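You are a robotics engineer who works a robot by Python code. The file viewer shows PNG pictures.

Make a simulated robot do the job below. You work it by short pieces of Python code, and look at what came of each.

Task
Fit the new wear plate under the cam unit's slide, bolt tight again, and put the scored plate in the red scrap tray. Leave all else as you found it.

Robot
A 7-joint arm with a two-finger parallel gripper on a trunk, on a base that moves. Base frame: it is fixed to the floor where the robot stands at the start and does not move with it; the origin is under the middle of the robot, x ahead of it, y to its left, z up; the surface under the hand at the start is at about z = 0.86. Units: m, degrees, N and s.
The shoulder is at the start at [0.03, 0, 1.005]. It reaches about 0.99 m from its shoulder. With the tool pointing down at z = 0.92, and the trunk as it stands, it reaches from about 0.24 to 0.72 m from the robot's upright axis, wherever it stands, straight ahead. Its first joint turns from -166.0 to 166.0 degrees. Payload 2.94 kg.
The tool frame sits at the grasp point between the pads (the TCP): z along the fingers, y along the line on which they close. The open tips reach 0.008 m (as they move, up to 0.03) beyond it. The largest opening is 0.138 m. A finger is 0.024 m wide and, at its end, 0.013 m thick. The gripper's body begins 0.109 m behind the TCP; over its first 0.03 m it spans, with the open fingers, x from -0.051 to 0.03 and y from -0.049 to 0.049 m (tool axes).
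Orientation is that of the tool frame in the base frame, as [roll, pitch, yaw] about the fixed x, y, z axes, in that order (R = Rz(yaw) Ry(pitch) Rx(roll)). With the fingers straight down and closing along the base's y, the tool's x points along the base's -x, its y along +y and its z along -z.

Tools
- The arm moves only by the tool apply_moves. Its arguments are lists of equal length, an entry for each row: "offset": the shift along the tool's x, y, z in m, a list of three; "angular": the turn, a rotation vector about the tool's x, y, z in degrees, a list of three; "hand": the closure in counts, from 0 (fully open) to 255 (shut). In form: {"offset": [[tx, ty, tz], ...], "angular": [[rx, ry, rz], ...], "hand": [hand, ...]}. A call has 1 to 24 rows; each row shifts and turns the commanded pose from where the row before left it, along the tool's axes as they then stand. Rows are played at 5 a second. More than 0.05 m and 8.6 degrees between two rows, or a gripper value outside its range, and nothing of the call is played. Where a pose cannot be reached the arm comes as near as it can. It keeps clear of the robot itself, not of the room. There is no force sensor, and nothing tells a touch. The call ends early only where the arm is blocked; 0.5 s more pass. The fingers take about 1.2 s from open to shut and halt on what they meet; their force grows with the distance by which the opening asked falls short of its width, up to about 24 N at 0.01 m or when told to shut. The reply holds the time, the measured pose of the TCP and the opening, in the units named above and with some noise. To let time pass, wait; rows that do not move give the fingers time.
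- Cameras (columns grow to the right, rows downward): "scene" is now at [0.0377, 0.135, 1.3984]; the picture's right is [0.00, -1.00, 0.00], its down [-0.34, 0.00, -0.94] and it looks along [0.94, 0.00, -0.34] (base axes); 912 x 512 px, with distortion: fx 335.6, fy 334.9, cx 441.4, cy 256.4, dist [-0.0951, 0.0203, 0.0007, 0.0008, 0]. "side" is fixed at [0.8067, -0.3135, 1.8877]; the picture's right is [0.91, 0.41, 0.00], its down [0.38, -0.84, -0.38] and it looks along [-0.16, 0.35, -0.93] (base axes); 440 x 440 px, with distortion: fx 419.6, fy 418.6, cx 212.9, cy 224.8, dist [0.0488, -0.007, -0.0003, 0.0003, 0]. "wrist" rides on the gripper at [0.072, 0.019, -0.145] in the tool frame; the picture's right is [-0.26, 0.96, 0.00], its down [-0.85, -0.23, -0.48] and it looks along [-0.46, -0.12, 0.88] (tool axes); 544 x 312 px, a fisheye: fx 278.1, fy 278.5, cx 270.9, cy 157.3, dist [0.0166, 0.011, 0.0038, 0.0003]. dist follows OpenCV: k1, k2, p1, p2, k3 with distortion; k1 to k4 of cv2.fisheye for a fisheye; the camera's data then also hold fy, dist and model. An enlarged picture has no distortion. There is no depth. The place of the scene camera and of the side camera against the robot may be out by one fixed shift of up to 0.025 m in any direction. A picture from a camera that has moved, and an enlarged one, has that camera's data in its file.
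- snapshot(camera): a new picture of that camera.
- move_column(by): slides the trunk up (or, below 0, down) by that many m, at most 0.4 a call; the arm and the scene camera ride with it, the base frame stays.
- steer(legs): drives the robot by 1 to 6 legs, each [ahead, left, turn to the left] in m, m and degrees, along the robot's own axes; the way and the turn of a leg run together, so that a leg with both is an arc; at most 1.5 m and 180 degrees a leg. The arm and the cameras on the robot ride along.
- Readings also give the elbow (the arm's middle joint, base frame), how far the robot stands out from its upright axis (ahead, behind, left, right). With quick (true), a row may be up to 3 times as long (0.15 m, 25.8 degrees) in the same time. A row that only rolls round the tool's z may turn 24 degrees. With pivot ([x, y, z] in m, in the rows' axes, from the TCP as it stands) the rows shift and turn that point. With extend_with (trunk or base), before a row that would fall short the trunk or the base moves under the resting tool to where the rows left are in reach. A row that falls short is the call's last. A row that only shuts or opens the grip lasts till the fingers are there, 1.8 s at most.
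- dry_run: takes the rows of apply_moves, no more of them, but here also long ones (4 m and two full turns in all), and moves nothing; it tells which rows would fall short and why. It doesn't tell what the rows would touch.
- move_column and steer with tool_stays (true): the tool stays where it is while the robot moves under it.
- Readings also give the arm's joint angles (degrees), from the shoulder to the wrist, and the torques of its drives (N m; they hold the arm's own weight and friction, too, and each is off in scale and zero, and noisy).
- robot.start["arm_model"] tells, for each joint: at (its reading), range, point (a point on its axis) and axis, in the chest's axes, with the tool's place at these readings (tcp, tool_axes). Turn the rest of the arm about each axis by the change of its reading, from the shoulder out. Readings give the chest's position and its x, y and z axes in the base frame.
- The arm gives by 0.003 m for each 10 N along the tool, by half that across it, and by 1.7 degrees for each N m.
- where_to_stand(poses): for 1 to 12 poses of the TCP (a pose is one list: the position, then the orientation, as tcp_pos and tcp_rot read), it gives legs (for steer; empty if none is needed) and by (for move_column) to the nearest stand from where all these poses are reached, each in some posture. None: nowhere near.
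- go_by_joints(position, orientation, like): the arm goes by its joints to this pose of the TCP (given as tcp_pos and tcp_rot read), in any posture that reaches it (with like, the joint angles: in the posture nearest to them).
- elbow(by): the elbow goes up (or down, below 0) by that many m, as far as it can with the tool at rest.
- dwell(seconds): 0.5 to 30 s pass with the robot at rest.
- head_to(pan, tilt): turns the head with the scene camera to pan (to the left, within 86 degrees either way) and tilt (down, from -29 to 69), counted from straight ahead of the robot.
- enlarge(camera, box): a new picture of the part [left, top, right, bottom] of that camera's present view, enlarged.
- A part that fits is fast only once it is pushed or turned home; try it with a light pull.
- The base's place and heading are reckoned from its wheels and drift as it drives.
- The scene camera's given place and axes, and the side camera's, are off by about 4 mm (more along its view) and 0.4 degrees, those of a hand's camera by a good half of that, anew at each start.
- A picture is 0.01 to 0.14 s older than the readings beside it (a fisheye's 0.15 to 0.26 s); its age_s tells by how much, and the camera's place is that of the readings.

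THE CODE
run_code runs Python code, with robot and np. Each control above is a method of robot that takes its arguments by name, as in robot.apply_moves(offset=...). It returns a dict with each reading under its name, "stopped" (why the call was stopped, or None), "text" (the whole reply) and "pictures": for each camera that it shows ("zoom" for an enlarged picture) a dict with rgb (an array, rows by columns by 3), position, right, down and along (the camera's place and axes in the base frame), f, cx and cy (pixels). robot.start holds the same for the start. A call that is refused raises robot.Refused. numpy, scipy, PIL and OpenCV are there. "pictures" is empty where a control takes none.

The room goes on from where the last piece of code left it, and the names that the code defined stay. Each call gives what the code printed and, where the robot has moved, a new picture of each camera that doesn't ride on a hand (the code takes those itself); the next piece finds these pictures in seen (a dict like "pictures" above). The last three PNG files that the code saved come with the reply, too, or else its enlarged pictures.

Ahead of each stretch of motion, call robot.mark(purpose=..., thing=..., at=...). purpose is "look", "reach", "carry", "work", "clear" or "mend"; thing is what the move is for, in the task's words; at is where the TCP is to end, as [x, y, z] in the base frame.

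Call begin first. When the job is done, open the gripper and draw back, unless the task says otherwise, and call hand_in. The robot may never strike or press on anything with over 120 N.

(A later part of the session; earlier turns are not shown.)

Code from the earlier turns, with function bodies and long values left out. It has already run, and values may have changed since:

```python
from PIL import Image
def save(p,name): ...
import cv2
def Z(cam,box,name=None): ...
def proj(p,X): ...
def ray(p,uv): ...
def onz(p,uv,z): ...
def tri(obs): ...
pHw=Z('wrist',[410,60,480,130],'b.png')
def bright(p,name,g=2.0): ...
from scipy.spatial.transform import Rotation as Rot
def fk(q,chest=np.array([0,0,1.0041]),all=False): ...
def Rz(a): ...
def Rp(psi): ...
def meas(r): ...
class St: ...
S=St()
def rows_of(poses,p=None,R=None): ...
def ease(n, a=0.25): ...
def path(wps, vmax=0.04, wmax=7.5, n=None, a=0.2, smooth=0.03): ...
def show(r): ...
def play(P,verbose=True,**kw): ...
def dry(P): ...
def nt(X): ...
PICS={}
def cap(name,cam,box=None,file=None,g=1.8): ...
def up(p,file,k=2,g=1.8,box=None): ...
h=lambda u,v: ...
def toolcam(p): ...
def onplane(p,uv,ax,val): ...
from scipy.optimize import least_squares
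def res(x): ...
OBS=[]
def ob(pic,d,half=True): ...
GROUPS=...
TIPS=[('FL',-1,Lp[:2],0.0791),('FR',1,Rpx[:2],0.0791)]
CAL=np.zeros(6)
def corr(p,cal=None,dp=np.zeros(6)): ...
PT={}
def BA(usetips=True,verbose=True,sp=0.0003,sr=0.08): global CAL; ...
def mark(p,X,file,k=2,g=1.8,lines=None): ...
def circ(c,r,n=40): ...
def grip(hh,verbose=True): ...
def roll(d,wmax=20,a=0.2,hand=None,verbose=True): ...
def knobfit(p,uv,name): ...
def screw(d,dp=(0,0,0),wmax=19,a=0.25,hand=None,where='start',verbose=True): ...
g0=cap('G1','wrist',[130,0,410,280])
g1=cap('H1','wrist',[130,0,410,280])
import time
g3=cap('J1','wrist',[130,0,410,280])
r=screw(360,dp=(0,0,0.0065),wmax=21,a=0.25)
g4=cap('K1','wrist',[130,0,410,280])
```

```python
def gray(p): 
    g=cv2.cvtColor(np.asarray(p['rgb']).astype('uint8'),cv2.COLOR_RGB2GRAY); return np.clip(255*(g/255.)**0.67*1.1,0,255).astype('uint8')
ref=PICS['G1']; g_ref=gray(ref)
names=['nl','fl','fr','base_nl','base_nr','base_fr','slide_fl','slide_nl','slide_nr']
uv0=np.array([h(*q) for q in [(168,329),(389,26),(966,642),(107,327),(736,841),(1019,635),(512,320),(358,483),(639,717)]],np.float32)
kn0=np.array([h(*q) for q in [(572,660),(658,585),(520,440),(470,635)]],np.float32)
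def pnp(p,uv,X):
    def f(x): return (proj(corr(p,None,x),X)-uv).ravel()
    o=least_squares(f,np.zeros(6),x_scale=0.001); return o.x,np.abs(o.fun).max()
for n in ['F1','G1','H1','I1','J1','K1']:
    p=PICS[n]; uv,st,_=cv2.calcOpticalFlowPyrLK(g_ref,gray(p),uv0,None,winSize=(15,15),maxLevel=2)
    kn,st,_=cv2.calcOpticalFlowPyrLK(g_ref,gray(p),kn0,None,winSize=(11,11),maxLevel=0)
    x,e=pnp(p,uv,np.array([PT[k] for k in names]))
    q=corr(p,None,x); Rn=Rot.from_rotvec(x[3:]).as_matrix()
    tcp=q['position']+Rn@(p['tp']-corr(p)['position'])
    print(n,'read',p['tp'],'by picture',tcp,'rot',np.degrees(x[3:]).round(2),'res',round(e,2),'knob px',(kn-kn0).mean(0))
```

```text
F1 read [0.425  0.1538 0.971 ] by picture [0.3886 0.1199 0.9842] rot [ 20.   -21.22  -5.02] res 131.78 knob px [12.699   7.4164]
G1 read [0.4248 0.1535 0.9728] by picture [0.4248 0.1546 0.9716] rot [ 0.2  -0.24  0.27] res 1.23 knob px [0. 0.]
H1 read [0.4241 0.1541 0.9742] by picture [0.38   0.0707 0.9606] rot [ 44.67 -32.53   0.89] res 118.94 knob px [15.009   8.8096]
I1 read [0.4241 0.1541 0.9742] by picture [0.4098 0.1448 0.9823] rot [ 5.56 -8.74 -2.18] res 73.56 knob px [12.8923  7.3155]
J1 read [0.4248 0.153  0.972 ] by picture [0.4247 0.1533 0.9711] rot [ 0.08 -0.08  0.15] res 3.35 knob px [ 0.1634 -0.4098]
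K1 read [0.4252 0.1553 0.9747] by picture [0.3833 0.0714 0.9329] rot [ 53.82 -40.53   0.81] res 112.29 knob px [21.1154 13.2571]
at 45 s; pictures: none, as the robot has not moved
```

```python
def ortho(p,X,half,res=0.0002,ang=0,color=False,raw=False):
    n=int(round(half/res)); g=np.arange(-n,n+1)*res
    U,V=np.meshgrid(g,-g); ca,sa=np.cos(np.radians(ang)),np.sin(np.radians(ang))
    W=np.c_[X[0]+(U*ca-V*sa).ravel(),X[1]+(U*sa+V*ca).ravel(),np.full(U.size,X[2])]
    q=corr(p) if (p.get('cam')=='wrist' and not raw) else p
    uv=proj(q,W).astype(np.float32).reshape(2*n+1,2*n+1,2)
    im=np.asarray(p['rgb']).astype(np.float32)
    if not color: im=im.mean(2)
    return cv2.remap(im,uv[...,0],uv[...,1],cv2.INTER_CUBIC)
def hp(a): 
    a=np.log(np.maximum(a,1)+5); return cv2.GaussianBlur(a,(0,0),1.2)-cv2.GaussianBlur(a,(0,0),7)
def match(refp,p,X,half=0.006,search=0.005,res=0.0002,Xref=None):
    T=hp(ortho(refp,X if Xref is None else Xref,half+0.003,res))[15:-15,15:-15]; I=hp(ortho(p,X,half+search,res))
    m=cv2.matchTemplate(I,T,cv2.TM_CCOEFF_NORMED); j,i=np.unravel_index(m.argmax(),m.shape)
    if 0<j<m.shape[0]-1 and 0<i<m.shape[1]-1:
        di=0.5*(m[j,i-1]-m[j,i+1])/(m[j,i-1]-2*m[j,i]+m[j,i+1]); dj=0.5*(m[j-1,i]-m[j+1,i])/(m[j-1,i]-2*m[j,i]+m[j+1,i])
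    else: di=dj=0
    c0=(m.shape[0]-1)/2
    Y=X+np.array([(i+di-c0)*res,-(j+dj-c0)*res,0])
    return proj(corr(p),Y)[0],m.max(),Y
Xr={k:onz(corr(ref),u,PT[k][2])[0] for k,u in zip(names,uv0)}
kX=onz(corr(ref),[h(548,555)],0.9657)[0]
for n in ['D0','F1','G1','H1','I1','J1','K1']:
    p=PICS[n]; M=[match(ref,p,Xr[k]) for k in names]; ok=[i for i,m in enumerate(M) if m[1]>0.6]
    x,e=pnp(p,np.array([M[i][0] for i in ok]),np.array([Xr[names[i]] for i in ok]))
    q=corr(p,None,x); Rn=Rot.from_rotvec(x[3:]).as_matrix()
    tcp=q['position']+Rn@(p['tp']-corr(p)['position'])
    print(n,len(ok),'read',p['tp'],'by picture',tcp,'rot',np.degrees(x[3:]).round(2),'res',round(e,2))
ims=[np.asarray(PICS[n]['rgb'])[200:350,200:350] for n in ['F1','G1','H1','J1','K1']]
Image.fromarray(cv2.resize(np.clip(np.hstack(ims)*2.2,0,255).astype('uint8'),None,fx=2,fy=2,interpolation=cv2.INTER_CUBIC)).save('a.png')
```

```text
D0 7 read [0.4238 0.1535 0.9689] by picture [0.4236 0.153  0.9719] rot [0.52 0.17 0.59] res 11.48
F1 5 read [0.425  0.1538 0.971 ] by picture [0.4227 0.153  0.9667] rot [ 0.14  1.06 -3.28] res 0.7
G1 9 read [0.4248 0.1535 0.9728] by picture [0.4248 0.1535 0.9728] rot [ 0. -0. -0.] res 0.01
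H1 8 read [0.4241 0.1541 0.9742] by picture [0.424  0.1527 0.9741] rot [-0.27  0.04 -0.96] res 0.87
I1 8 read [0.4241 0.1541 0.9742] by picture [0.424  0.1527 0.9741] rot [-0.27  0.04 -0.95] res 0.9
J1 9 read [0.4248 0.153  0.972 ] by picture [0.4247 0.1522 0.972 ] rot [-0.13  0.08  0.05] res 0.24
K1 8 read [0.4252 0.1553 0.9747] by picture [0.4252 0.154  0.9751] rot [-0.32  0.24 -1.81] res 1.64
at 45 s; pictures: a.png
```

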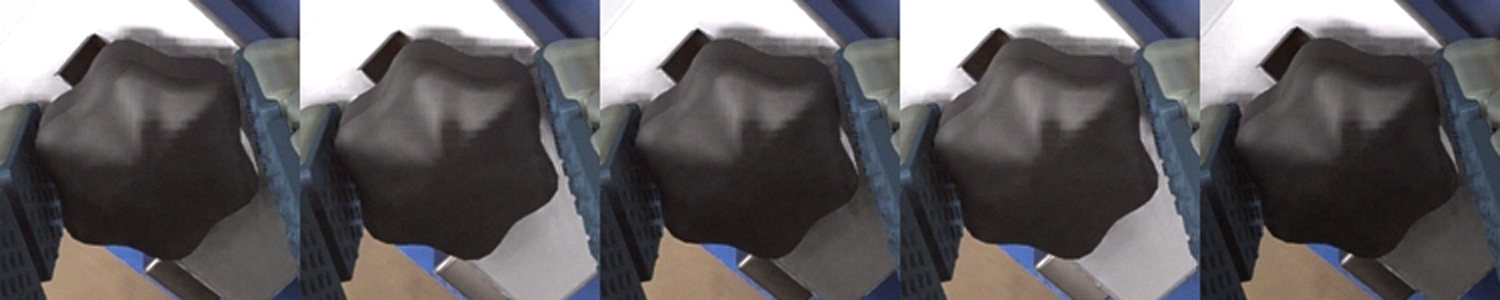

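```python
for n in ['F1','G1','H1','I1','J1','K1']: print(n,PICS[n]['age_s'])
for i in range(2):
    r=robot.enlarge(camera='wrist',box=[130,0,410,280]); print(r.keys(),r['text'],r['pictures']['zoom']['age_s'],r['pictures']['zoom']['position'])
    p=cap('L1','wrist',[130,0,410,280])
    M=[match(ref,p,Xr[k]) for k in names]; ok=[i for i,m in enumerate(M) if m[1]>0.6]
    x,e=pnp(p,np.array([M[i][0] for i in ok]),np.array([Xr[names[i]] for i in ok])); print(np.degrees(x[3:]),e)
    time.sleep(1)
r=robot.snapshot(camera='wrist'); print(r['text'])
```

```text
F1 0.184
G1 0.162
H1 0.183
I1 0.183
J1 0.18
K1 0.184
dict_keys(['stopped', 'text', '1.59 times; it has an f, cx and cy of its own', 'pictures']) 1.59 times; it has an f, cx and cy of its own 0.184 [0.4619 0.2195 1.1195]
[-0.4066  0.2496 -1.7894] 1.6169144846745098
dict_keys(['stopped', 'text', '1.59 times; it has an f, cx and cy of its own', 'pictures']) 1.59 times; it has an f, cx and cy of its own 0.184 [0.4619 0.2195 1.1195]
[-0.4112  0.2508 -1.788 ] 1.6103817669875866
taken
at 45 s; pictures: 105_zoom.png, 106_zoom.png, 107_zoom.png
```

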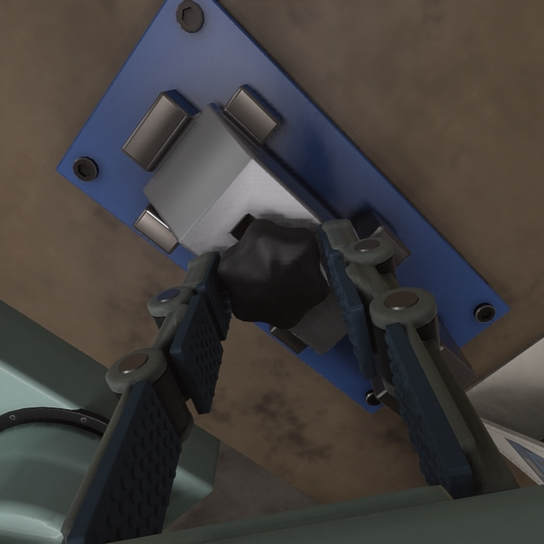

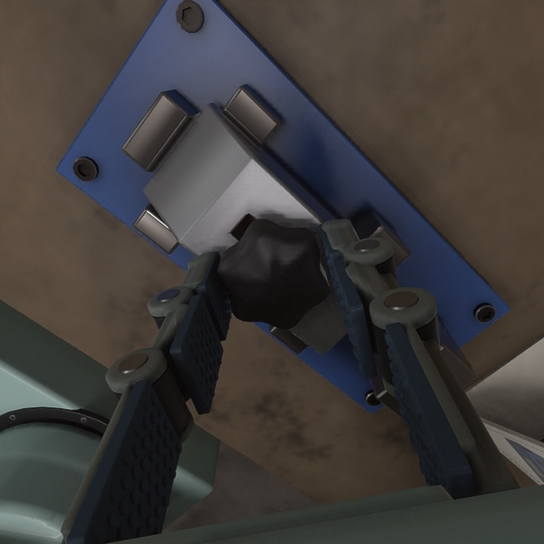

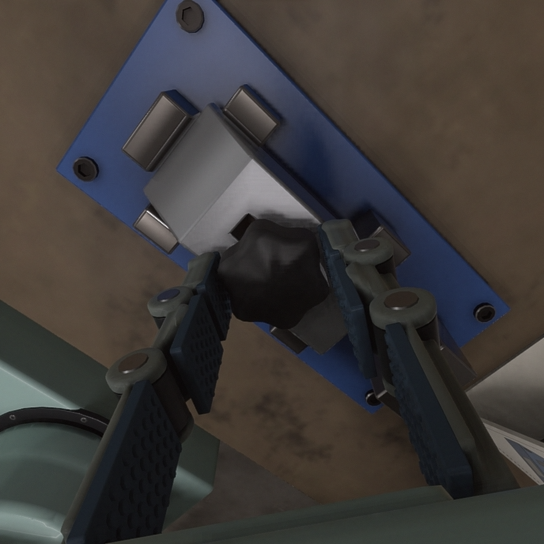

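```python
def still(P,n=2): return P+[P[-1]]*n
r=play([(S.p+[0,0,-0.004],S.psi,150)],False)
r=screw(-360,dp=(0,0,-0.001),wmax=22,a=0.25)
r=grip(255)
g5=cap('M1','wrist',[130,0,410,280]); up(g5,'a.png')
r=screw(360,dp=(0,0,0.0065),wmax=21,a=0.25); print(r['elbow'])
g6=cap('N1','wrist',[130,0,410,280]); up(g6,'b.png')
c8=cap('N3','scene',[455,150,585,262],'c.png')
```

```text
t 50.4 tcp [0.4255 0.1554 0.9742] err mm [ 0.3  0.6 -0.8] rot err [ 0.08  0.29 -0.1 ] w 0.0566 stopped None
   q [117.4, 20.1, 132.7, 127.3, -15.6, 67.6, 144.2] tau [-0.06, 1.5, 2.44, -7.86, 0.13, -0.07, 0.04] chest [0.1274, 0.0459, 1.0043]
t 51.4 tcp [0.4252 0.1555 0.9743] err mm [ 0.   0.7 -0.7] rot err [-0.07  0.12 -0.1 ] w 0.0424 stopped None
   q [117.4, 20.1, 133.0, 127.4, -15.8, 67.6, 144.5] tau [0.44, 1.31, 1.5, -8.19, -0.6, 0.32, 0.08] chest [0.1272, 0.0461, 1.0043]
t 56.3 tcp [0.4243 0.1547 0.9758] err mm [-0.9 -0.1 -5.7] rot err [-0.29  0.08  0.4 ] w 0.043 stopped None
   q [63.3, 72.5, 126.7, 127.3, -52.4, 106.0, -164.3] tau [-0.39, -11.69, 9.73, -7.82, -0.81, 0.0, 0.02] chest [0.1272, 0.0457, 1.0056]
[0.4037, -0.1783, 1.1327]
at 56 s; pictures: scene, side, a.png, b.png, c.png
```

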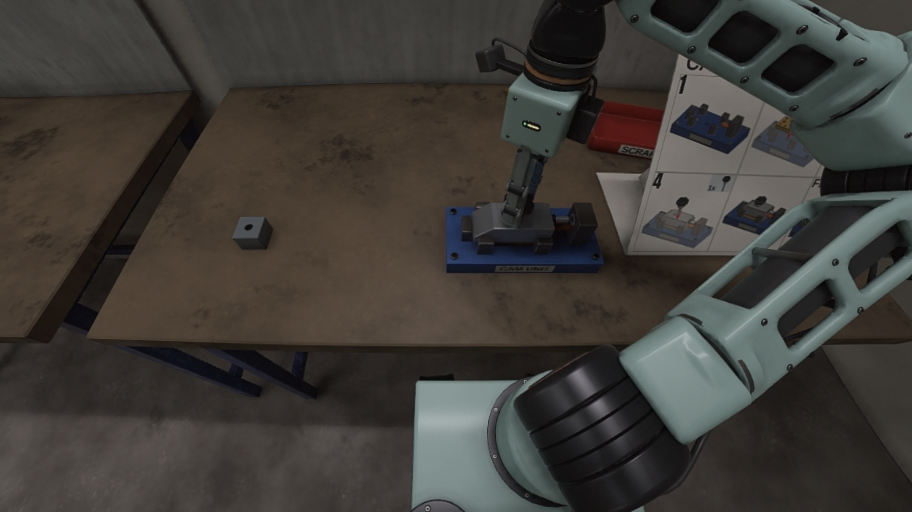

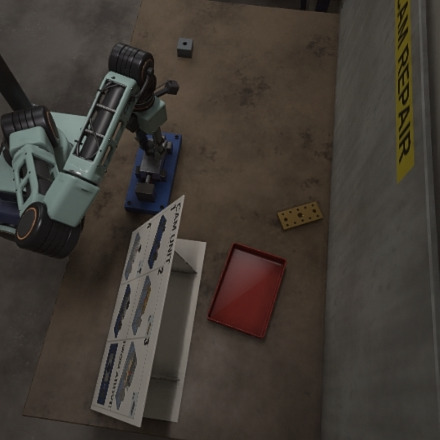

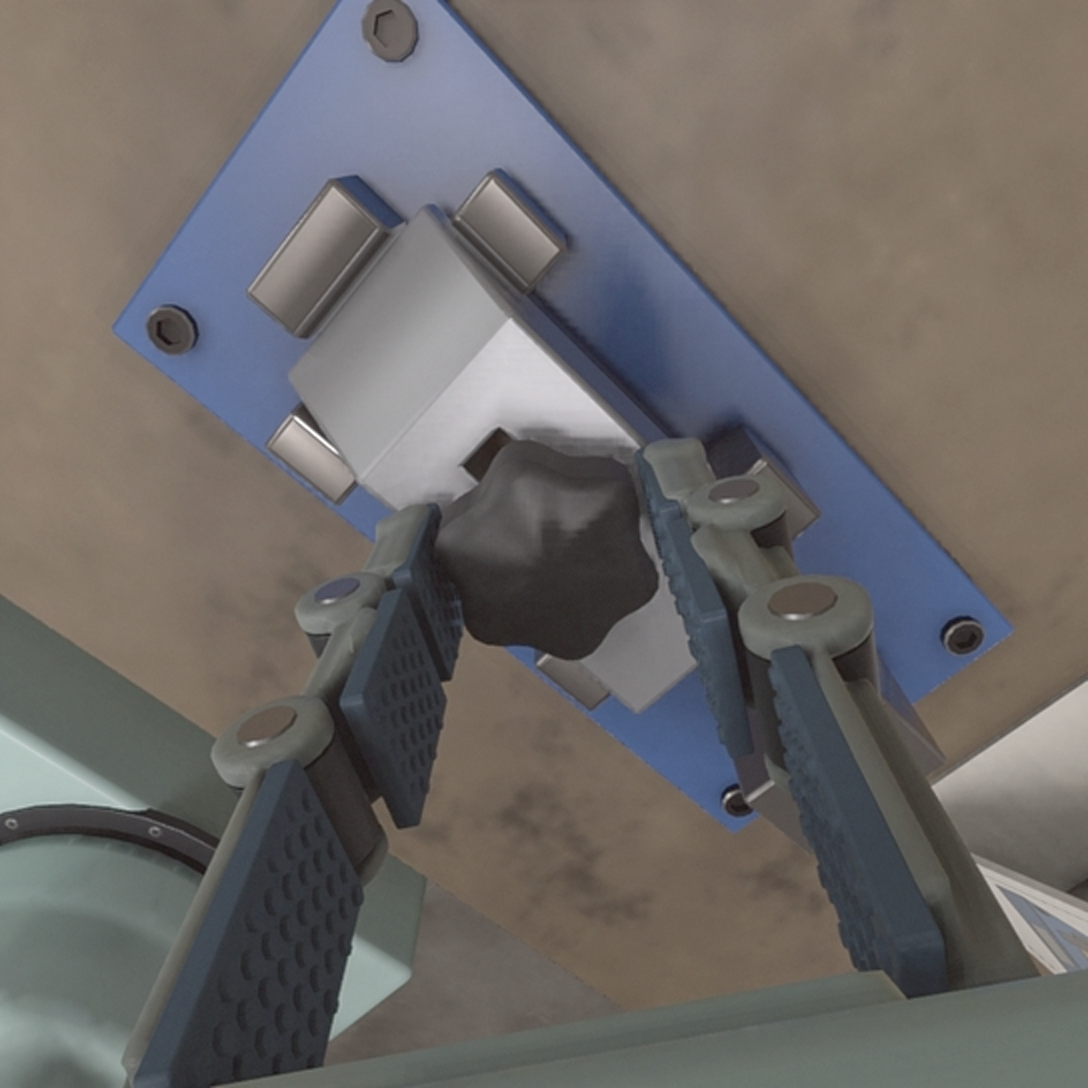

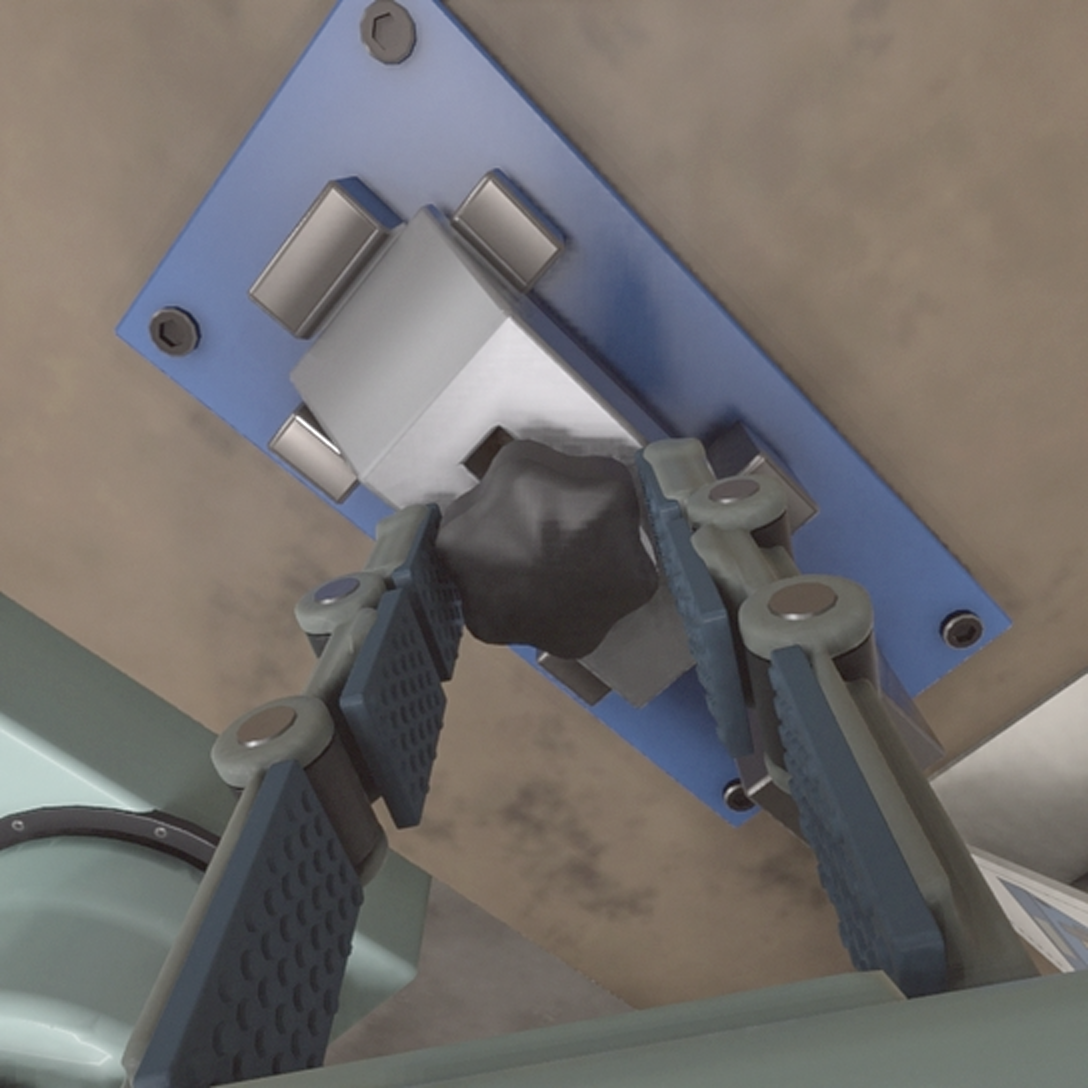

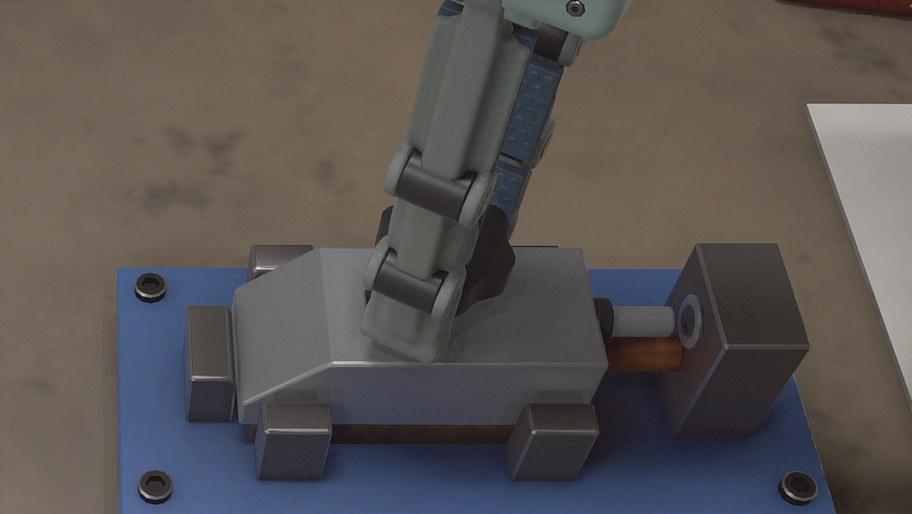

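```python
turns=4
for i in range(2):
    r=play([(S.p+[0,0,-0.004],S.psi,150)],False)
    r=screw(-360,dp=(0,0,-0.0012),wmax=22,a=0.25,verbose=False)
    r=grip(255)
    r=screw(360,dp=(0,0,0.0065),wmax=21,a=0.25); turns+=1
    ez=r['tcp_pos'][2]-S.p[2]
    if r['stopped'] or ez>-0.0027: break
print(turns,ez)
g7=cap('O1','wrist',[130,0,410,280]); up(g7,'b.png')
c9=cap('O3','scene',[455,150,585,262],'c.png')
```

```text
t 63.0 tcp [0.4248 0.1526 0.9758] err mm [-0.4 -2.2 -0.5] rot err [0.05 0.19 0.2 ] w 0.0423 stopped None
   q [117.1, 20.5, 132.8, 127.2, -16.0, 68.0, 144.4] tau [-0.08, 1.17, 2.23, -8.1, 0.06, -0.06, 0.01] chest [0.1269, 0.0458, 1.0036]
t 68.1 tcp [0.4245 0.1541 0.9815] err mm [-0.7 -0.7 -1.3] rot err [-0.29  0.08  0.  ] w 0.0423 stopped None
   q [64.4, 70.5, 126.8, 126.4, -51.1, 105.1, -165.4] tau [0.02, -10.23, 6.45, -5.13, -0.01, -0.05, 0.07] chest [0.1269, 0.0458, 1.0038]
5 -0.0012999999999999678
at 68 s; pictures: scene, side, b.png, c.png
```

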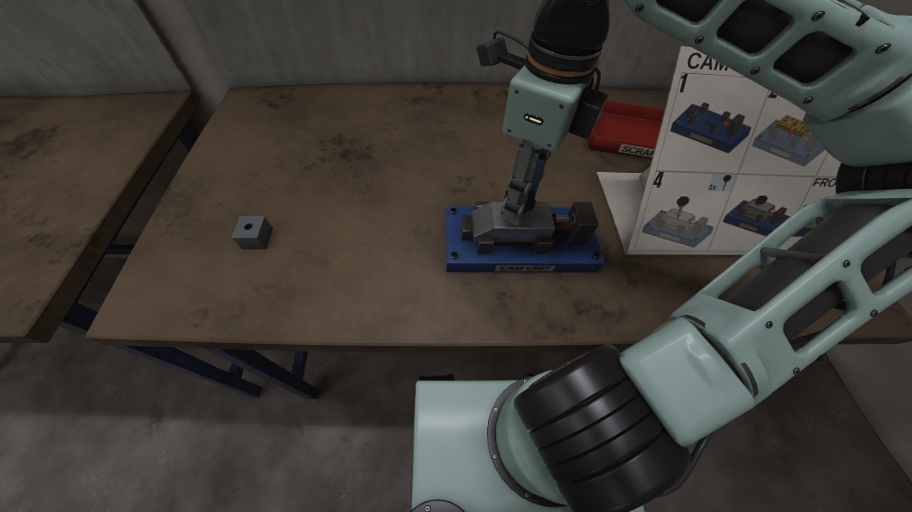

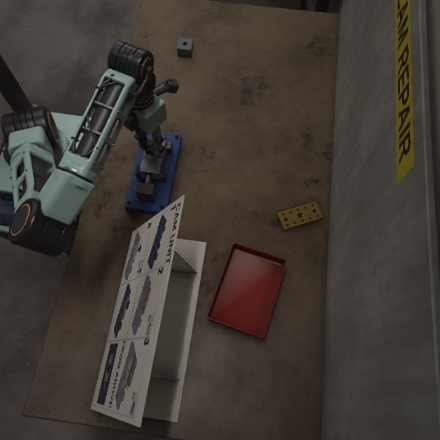

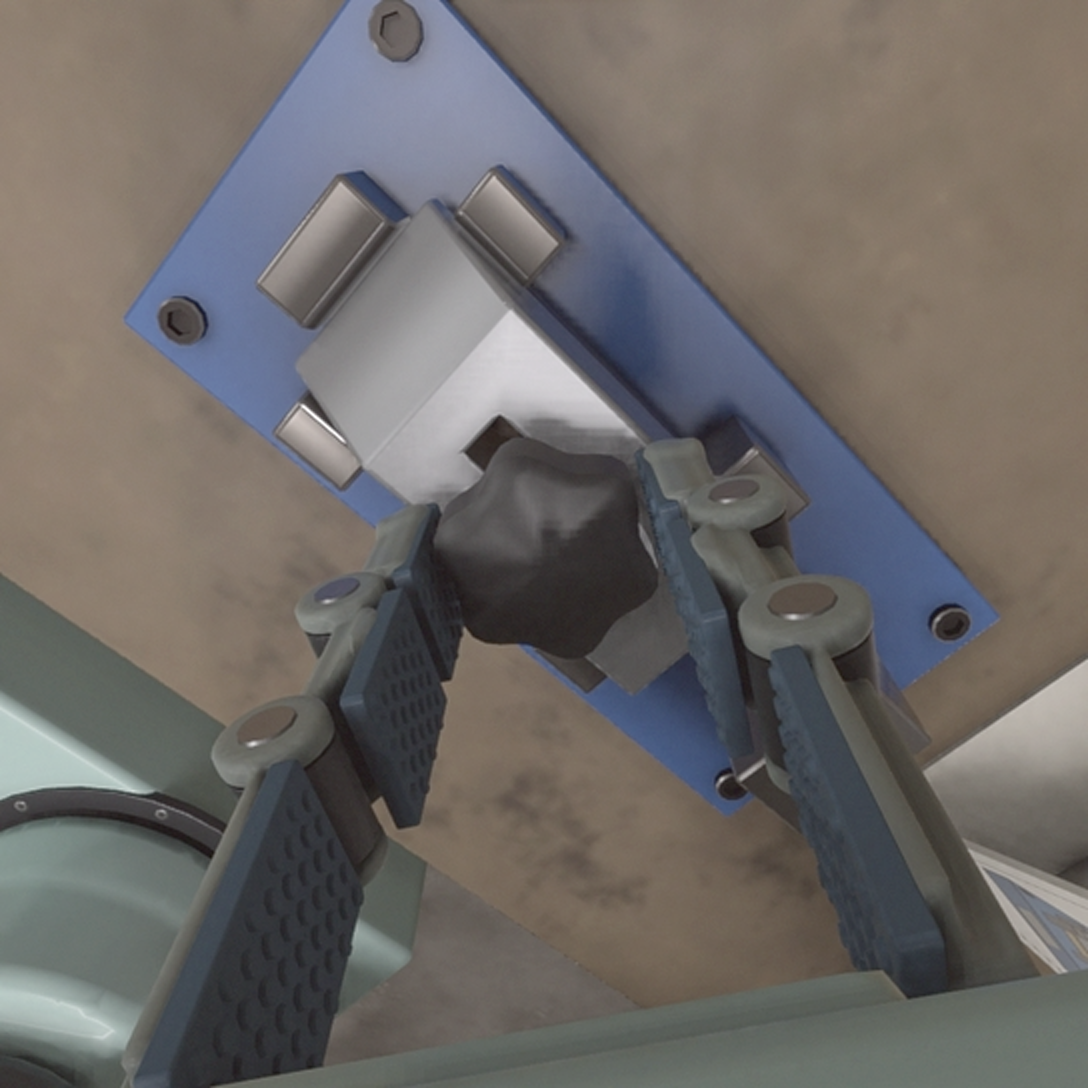

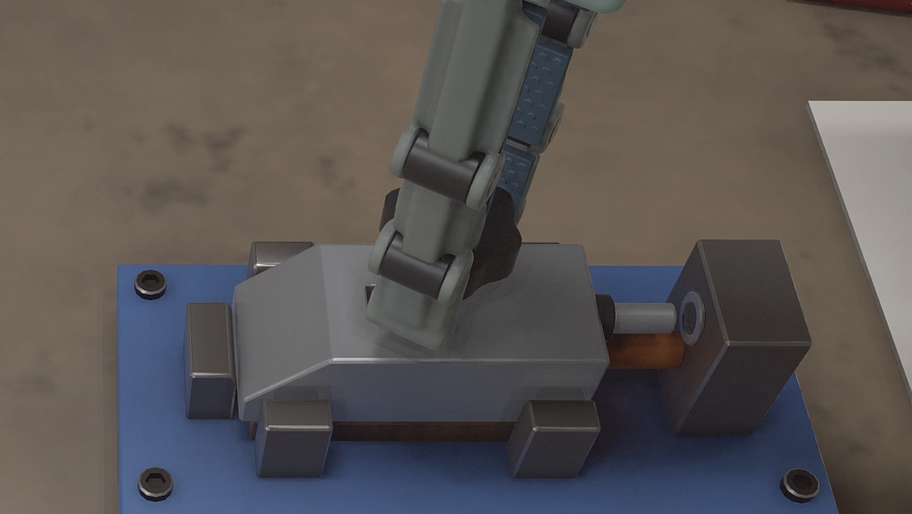

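```python
robot.mark(purpose="carry",thing="bolt, to its holder",at=[0.315,0.56,1.03])
r=play(still(path([([S.p[0],S.p[1],1.055],S.psi,255)],vmax=0.018,a=0.3),1))
p1_=cap('P1','wrist',[130,0,410,280]); up(p1_,'a.png')
p3_=cap('P3','scene',[445,110,625,282],'b.png')
p4_=cap('P4','scene',[215,200,295,260],'c.png')
```

```text
t 69.7 tcp [0.4263 0.1521 1.0546] err mm [ 1.1 -2.7 -0.4] rot err [-0.29  0.08 -0.1 ] w 0.0423 stopped None
   q [63.7, 64.5, 132.6, 116.4, -45.1, 111.1, -167.7] tau [0.04, -10.41, 6.59, -5.6, 0.08, 0.02, 0.1] chest [0.1269, 0.0458, 1.0034]
at 70 s; pictures: scene, side, a.png, b.png, c.png
```

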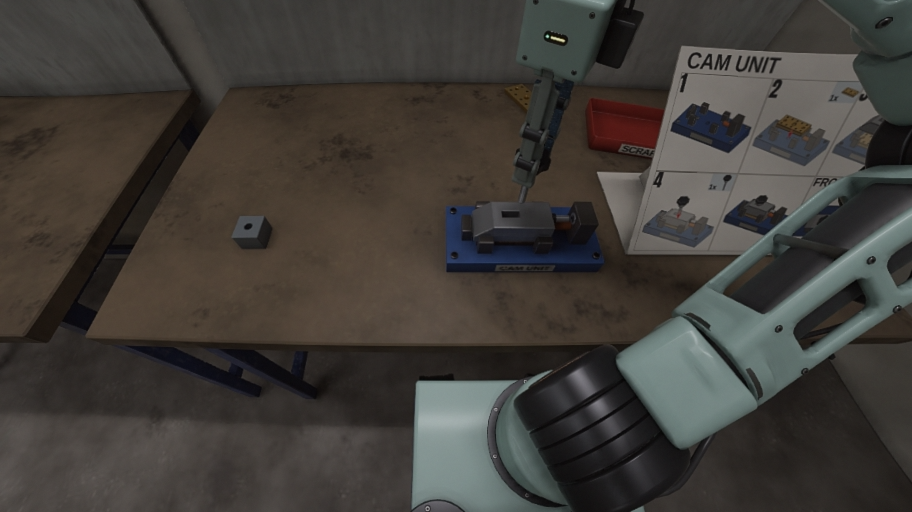

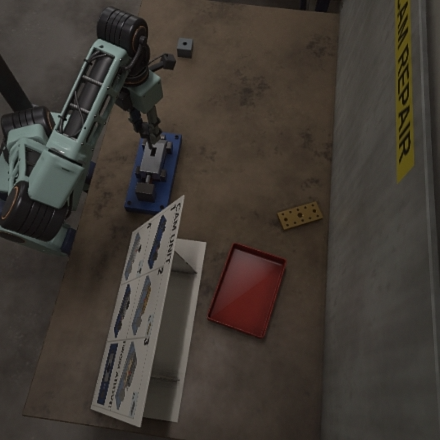

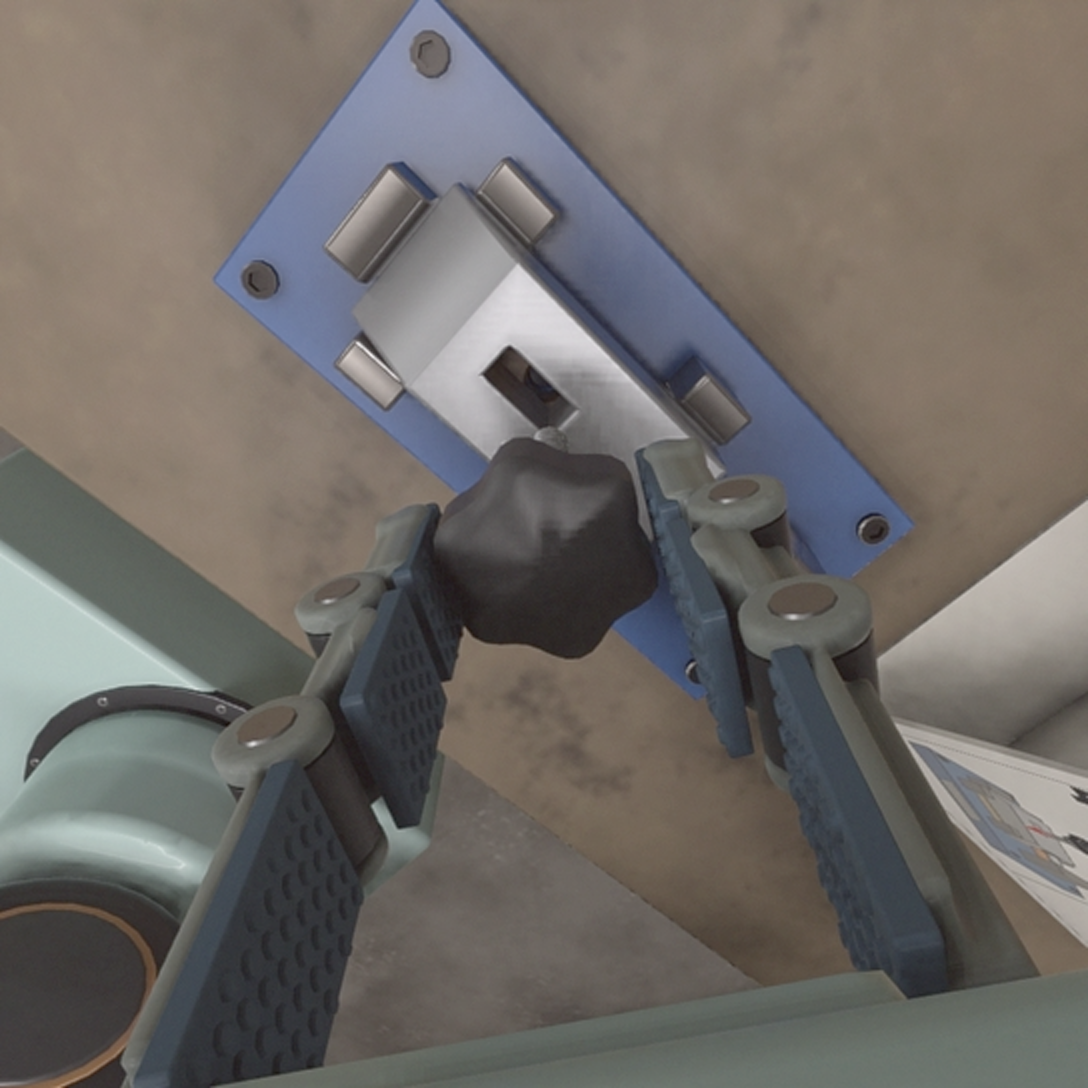

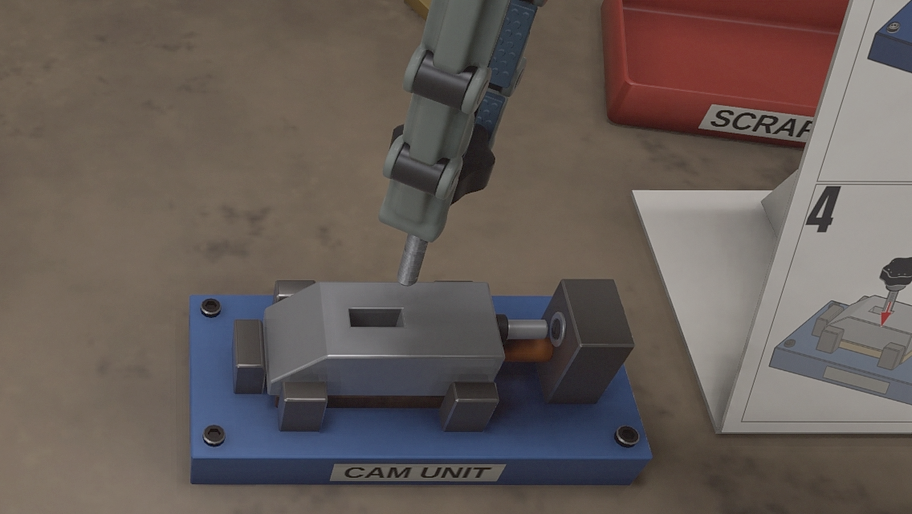

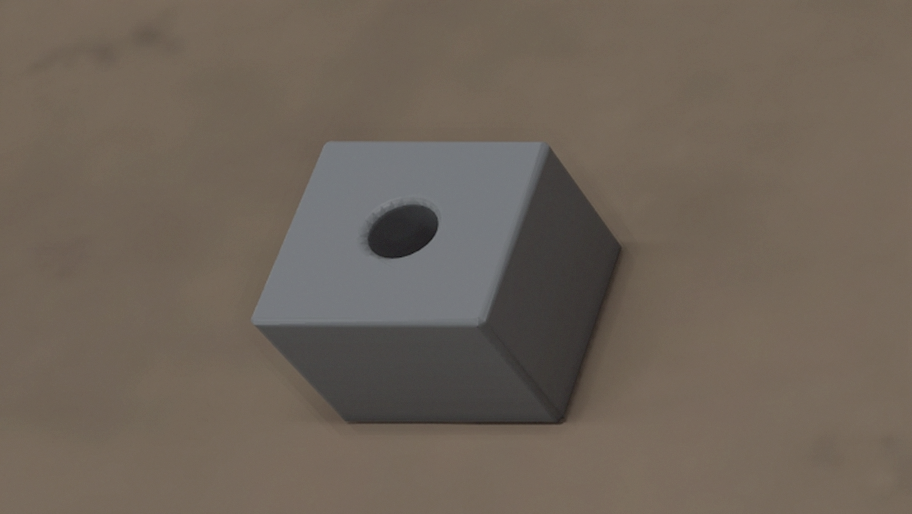

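```python
ob('G1',{'nl':(168,329),'fl':(389,26),'fr':(966,642),'base_nl':(107,327),'base_nr':(736,841),'base_fr':(1019,635),'slide_fl':(512,320),'slide_nl':(358,483),'slide_nr':(639,717)})
ob('M1',{'nl':(171,329),'fl':(389,29),'fr':(962,636),'base_nl':(112,327),'base_nr':(733,833),'base_fr':(1014,629),'slide_fl':(512,318),'slide_nl':(361,479),'slide_nr':(637,711)})
ob('P1',{'nl':(259,279),'fl':(429,53),'fr':(872,529),'base_nl':(214,279),'base_fr':(915,525),'slide_fl':(519,264),'slide_nl':(407,388),'slot_n':(482,373),'slot_f':(511,345),'slot2_n':(552,440),'slot2_f':(579,410)})
OBS[:]=[o_ for o_ in OBS if o_[1] not in('slot2_n','slot2_f') and not (o_[0]=='E1' and o_[1] in('slide_fr','block_fl','block_nl'))]
ob('A3',{'nl':(98,376),'fl':(92,159),'nr':(805,378),'base_nl':(60,418),'base_fl':(57,141),'base_nr':(846,417),'slide_nl':(292,243),'slide_fl':(279,119),'slide_nr':(590,244),'slide_fr':(566,119),'block_nl':(723,225),'block_fl':(694,113),'knob':(414,121),'slot_n':(332,194),'slot_f':(330,163)},half=False)
ob('P3',{'nl':(213,434),'fl':(210,305),'nr':(627,434),'base_nl':(191,458),'base_fl':(190,295),'base_nr':(651,458),'slide_nl':(327,356),'slide_fl':(318,283),'slot_n':(350,326),'slot_f':(349,309)},half=False)
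LOOSE={'B':(0.0015,1.0),'C':(0.002,0.3),'E':(0.001,2.0)}
CALS=np.zeros(6)
def corr(p,cal=None,dp=np.zeros(6)):
    q=dict(p)
    if p.get('cam')=='wrist':
        cal=CAL if cal is None else cal; R=p['tR']
    else:
        cal=CALS if cal is None else cal; R=np.eye(3)
    dR=Rot.from_rotvec(dp[3:]).as_matrix()@R@Rot.from_rotvec(cal[3:]).as_matrix()@R.T
    q['position']=p['position']+R@cal[:3]+dp[:3]
    for k in('right','down','along'):
        v=dR@p[k]; q[k]=v/np.linalg.norm(v)
    return q
DP={}
def stn(n): return (n[:-1] if n[-1].isdigit() else n)+('' if PICS[n]['cam']=='wrist' else 's')
def BA(verbose=True,sp=0.0008,sr=0.15,only=None):
    global CAL,CALS
    names=sorted({o[1] for o in OBS}); stations={}
    for o in OBS: stations.setdefault(stn(o[0]),len(stations))
    X0=[]
    for n in names:
        oo=[(corr(PICS[o[0]]),o[2]) for o in OBS if o[1]==n]
        if n in PT: X0.append(PT[n])
        elif len({stn(o[0]) for o in OBS if o[1]==n})>1: X0.append(tri(oo)[0])
        else: X0.append(onz(oo[0][0],oo[0][1],0.9)[0])
    ns=len(stations); idx={n:i for i,n in enumerate(names)}
    SG=np.array([[LOOSE.get(s,(sp,sr))[0]]*3+[np.radians(LOOSE.get(s,(sp,sr))[1])]*3 for s in stations])
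    pics=sorted({o[0] for o in OBS}); D={pn:([idx[o[1]] for o in OBS if o[0]==pn],np.array([o[2] for o in OBS if o[0]==pn])) for pn in pics}
    def f(x):
        cal=x[:6]; cs=x[6:12]; ztip=x[12]; dp=x[13:13+6*ns].reshape(ns,6); X=x[13+6*ns:].reshape(-1,3)
        out=[cal[:3]/0.002,cal[3:]/np.radians(0.25),cs[:3]/0.01,cs[3:]/np.radians(0.4),(dp/SG).ravel(),[(ztip-0.025)/0.003]]
        for pn in pics:
            p=corr(PICS[pn],cal if PICS[pn]['cam']=='wrist' else cs,dp[stations[stn(pn)]])
            out.append(((proj(p,X[D[pn][0]])-D[pn][1])/max(0.6,p['f']/1000)).ravel())
        for g in GROUPS:
            z=np.array([X[idx[n],2] for n in g if n in idx]); 
            if len(z)>1: out.append((z-z.mean())/0.0002)
        for pn,s,uv,w in TIPS[:2]:
            p=toolcam(corr(PICS[pn],cal)); out.append(((proj(p,[[0.0118,s*w/2,ztip],[-0.0118,s*w/2,ztip]])-uv)/6).ravel())
        return np.concatenate(out)
    o=least_squares(f,np.r_[CAL,CALS,0.025,np.ravel([DP.get(s,np.zeros(6)) for s in stations]),np.ravel(X0)],x_scale=0.001,loss='soft_l1',f_scale=2,max_nfev=30)
    CAL=o.x[:6]; CALS=o.x[6:12]; X=o.x[13+6*ns:].reshape(-1,3); sd=np.sqrt(np.diag(np.linalg.pinv(o.jac.T@o.jac)))
    for n in names: PT[n]=X[idx[n]]
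    for s,i in stations.items(): DP[s]=o.x[13+6*i:19+6*i]
    print('cal mm',CAL[:3]*1000,'+-',sd[:3]*1000,'deg',np.degrees(CAL[3:]),'scene',CALS[:3]*1000,np.degrees(CALS[3:]),'ztip',round(o.x[12],4),'rms',np.sqrt((o.fun**2).mean()))
    if verbose:
        for s in stations: print('  ',s,np.round(DP[s][:3]*1000,1),np.round(np.degrees(DP[s][3:]),2))
    for n in (names if only is None else only): print(f'{n:10s}',PT[n],np.round(sd[13+6*ns+3*idx[n]:][:3]*1000,1))
    return o
def cp(n): return corr(PICS[n],None,DP.get(stn(n),np.zeros(6)))
o=BA()
p5_=cap('P5','wrist',[240,70,310,140]); up(p5_,'a.png')
p6_=cap('P6','scene',[495,160,555,220],'b.png')
```

```text
cal mm [-3.2814 -0.2676 -0.4064] +- [0.701  0.6605 1.7   ] deg [-0.0787  0.1099 -0.0173] scene [  5.3684  -0.1476 -10.965 ] [-0.3275  0.1497  0.0168] ztip 0.025 rms 0.6339384252005275
   A [ 0.2 -0.   0.7] [-0.15 -0.13  0.08]
   B [0.1 0.2 0.9] [-0.12  0.23  0.05]
   C [-0.8  0.2 -0.1] [ 0.02 -0.06 -0.09]
   D [ 0.5 -0.2  0.8] [ 0.08  0.01 -0.18]
   E [-0.1 -0.1 -0.4] [-0.3  -0.01 -1.35]
   G [-0.2  0.7 -0.5] [ 0.14 -0.06  0.01]
   M [-0.6 -0.6 -0.3] [0.02 0.01 0.08]
   P [ 0.1  0.  -0.5] [0.01 0.03 0.01]
   As [-0.1  0.   0. ] [-0.02  0.01  0.01]
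   Ps [ 0.1 -0.  -0.1] [-0.03  0.01 -0.01]
base_fl    [0.4508 0.2657 0.8891] [0.8 0.9 2.8]
base_fr    [0.5171 0.0352 0.8891] [1.  1.8 2.8]
base_nl    [0.3456 0.2358 0.8891] [1.1 0.8 2.8]
base_nr    [0.4116 0.0049 0.8892] [0.9 2.  2.8]
block_fl   [0.4712 0.0732 0.9417] [0.8 1.4 2.5]
block_nl   [0.4302 0.0615 0.9418] [0.7 1.5 2.5]
fl         [0.4428 0.2514 0.8934] [0.7 0.8 2.7]
fr         [0.5022 0.044  0.8933] [0.9 1.7 2.7]
knob       [0.4256 0.1547 0.9624] [0.6 0.9 2.4]
nl         [0.3601 0.228  0.8933] [1.  0.8 2.7]
nr         [0.4192 0.0199 0.8934] [0.9 1.8 2.7]
slide_fl   [0.4394 0.1929 0.9358] [0.6 0.7 2.5]
slide_fr   [0.4634 0.1094 0.9359] [0.7 1.2 2.5]
slide_nl   [0.3933 0.1805 0.936 ] [0.8 0.8 2.5]
slide_nr   [0.4175 0.0965 0.9359] [0.7 1.2 2.5]
slot_f     [0.4259 0.1753 0.9362] [0.6 0.8 2.5]
slot_n     [0.4145 0.1724 0.9363] [0.7 0.8 2.5]
at 70 s; pictures: a.png, b.png
```

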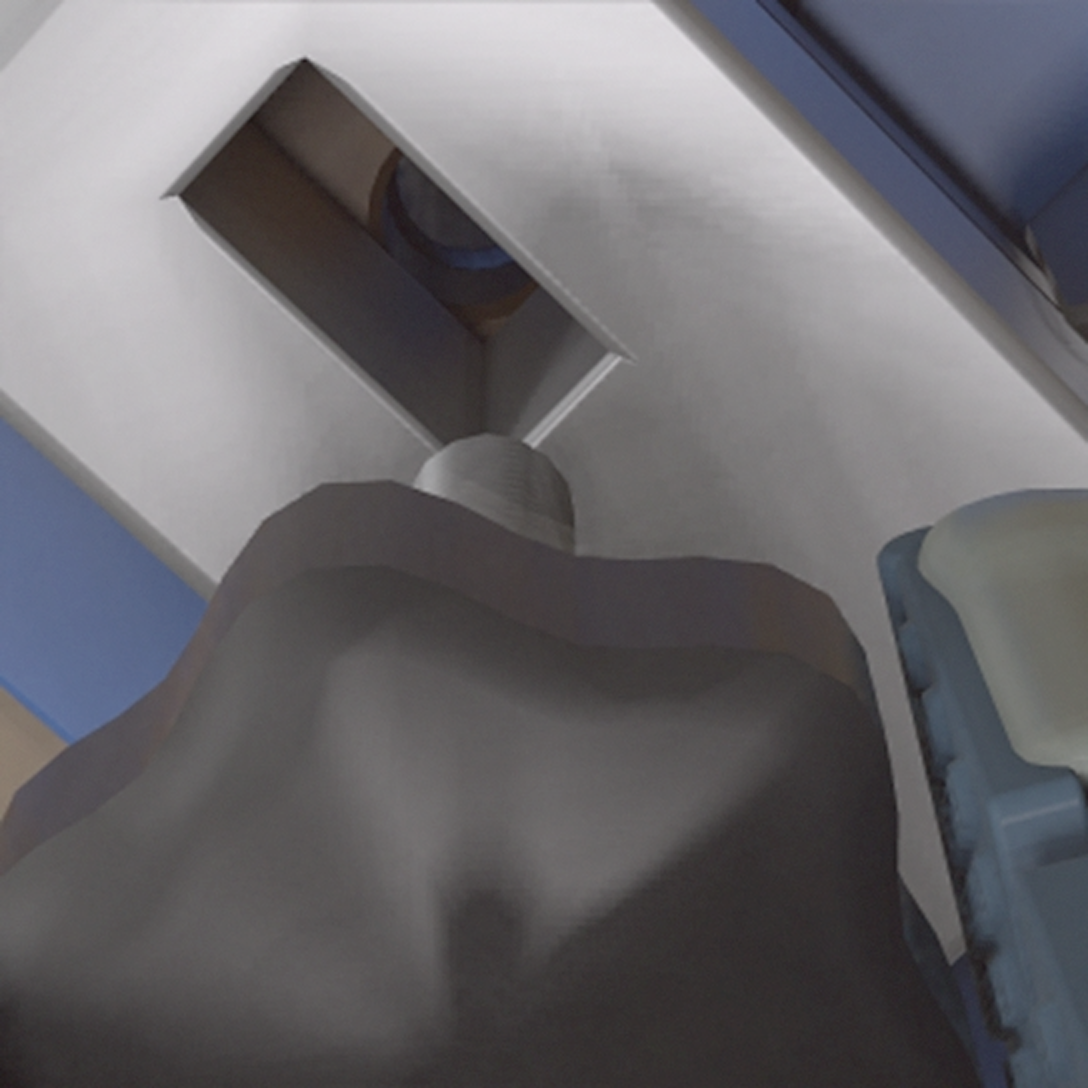

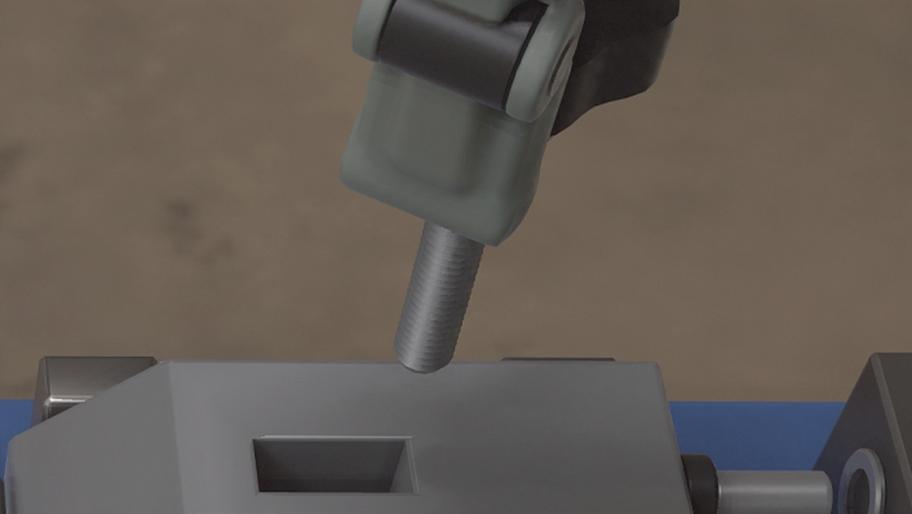

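```python
X,e=tri([(cp('P5'),h(493,510)),(cp('P6'),(424,352))]); print('tip',X,e,'in tool',p5_['tR'].T@(X-p5_['tp']-DP['P'][:3]))
print('dia',160/2/p5_['f']*((X-p5_['position'])@p5_['along']))
print('table by base bottom',[onz(cp('P3'),[(191,484)],z)[0] for z in (0.864,0.869)],PT['base_nl'])
for z in (0.865,0.870): print(z,onz(cp('P4'),[(562,423),(621,247),(347,422)],z))
for z in (0.895,0.900,0.905): print(z,onz(cp('P4'),[(483,324),(546,142),(252,324),(400,228)],z))
# holder by the start pictures, with the fitted camera
pHw['cam']='wrist'; pHw['tp'],pHw['tR']=meas(robot.start)
print(tri([(corr(pHw),(268,326)),(cp('P4'),(400,228))]))
```

```text
tip [0.4261 0.1518 0.9663] [0.0003787348188584416, 0.00037873481885840874] in tool [ 0.0001 -0.0002  0.0877]
dia 0.00950111117825024
table by base bottom [array([0.3439, 0.235 , 0.864 ]), array([0.3412, 0.2343, 0.869 ])] [0.3456 0.2358 0.8891]
0.865 [[0.3029 0.5319 0.865 ]
 [0.3443 0.5437 0.865 ]
 [0.2915 0.5725 0.865 ]]
0.87 [[0.3006 0.528  0.87  ]
 [0.3415 0.5397 0.87  ]
 [0.2894 0.5681 0.87  ]]
0.895 [[0.3049 0.5346 0.895 ]
 [0.3466 0.5471 0.895 ]
 [0.293  0.5761 0.895 ]
 [0.3203 0.5624 0.895 ]]
0.9 [[0.3024 0.5303 0.9   ]
 [0.3437 0.5427 0.9   ]
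 [0.2907 0.5714 0.9   ]
 [0.3177 0.5578 0.9   ]]
0.905 [[0.3    0.5261 0.905 ]
 [0.3408 0.5383 0.905 ]
 [0.2884 0.5666 0.905 ]
 [0.315  0.5533 0.905 ]]
(array([0.3263, 0.5736, 0.8827]), [0.0004665880149659615, 0.00046658801496593603])
at 70 s; pictures: none, as the robot has not moved
```

```python
P=still(path([([0.385,0.31,1.05],232,255),([0.3203,0.5624,1.006],195,255)],vmax=0.04,a=0.25))
dry(P)
robot.mark(purpose="carry",thing="bolt, to its holder",at=[0.3203,0.5624,1.006])
r=play(P); print(r['elbow'])
q1=cap('Q1','wrist',[225,45,325,145]); up(q1,'a.png')
q2=cap('Q2','scene',[205,190,295,260],'b.png')
q3=cap('Q3','side',[150,10,224,84]); up(q3,'c.png')
```

```text
17 every row is in reach
t 73.3 tcp [0.3188 0.5618 1.0042] err mm [-1.5 -0.6 -1.8] rot err [-0.25  0.14  0.3 ] w 0.0423 stopped None
   q [-15.8, 42.5, 71.6, 76.5, -39.7, 88.2, -96.3] tau [-0.13, -16.52, 6.17, -6.74, 0.03, -0.02, 0.04] chest [0.1272, 0.0454, 1.0045]
[0.3564, 0.2122, 1.2614]
at 73 s; pictures: scene, side, a.png, b.png, c.png
```

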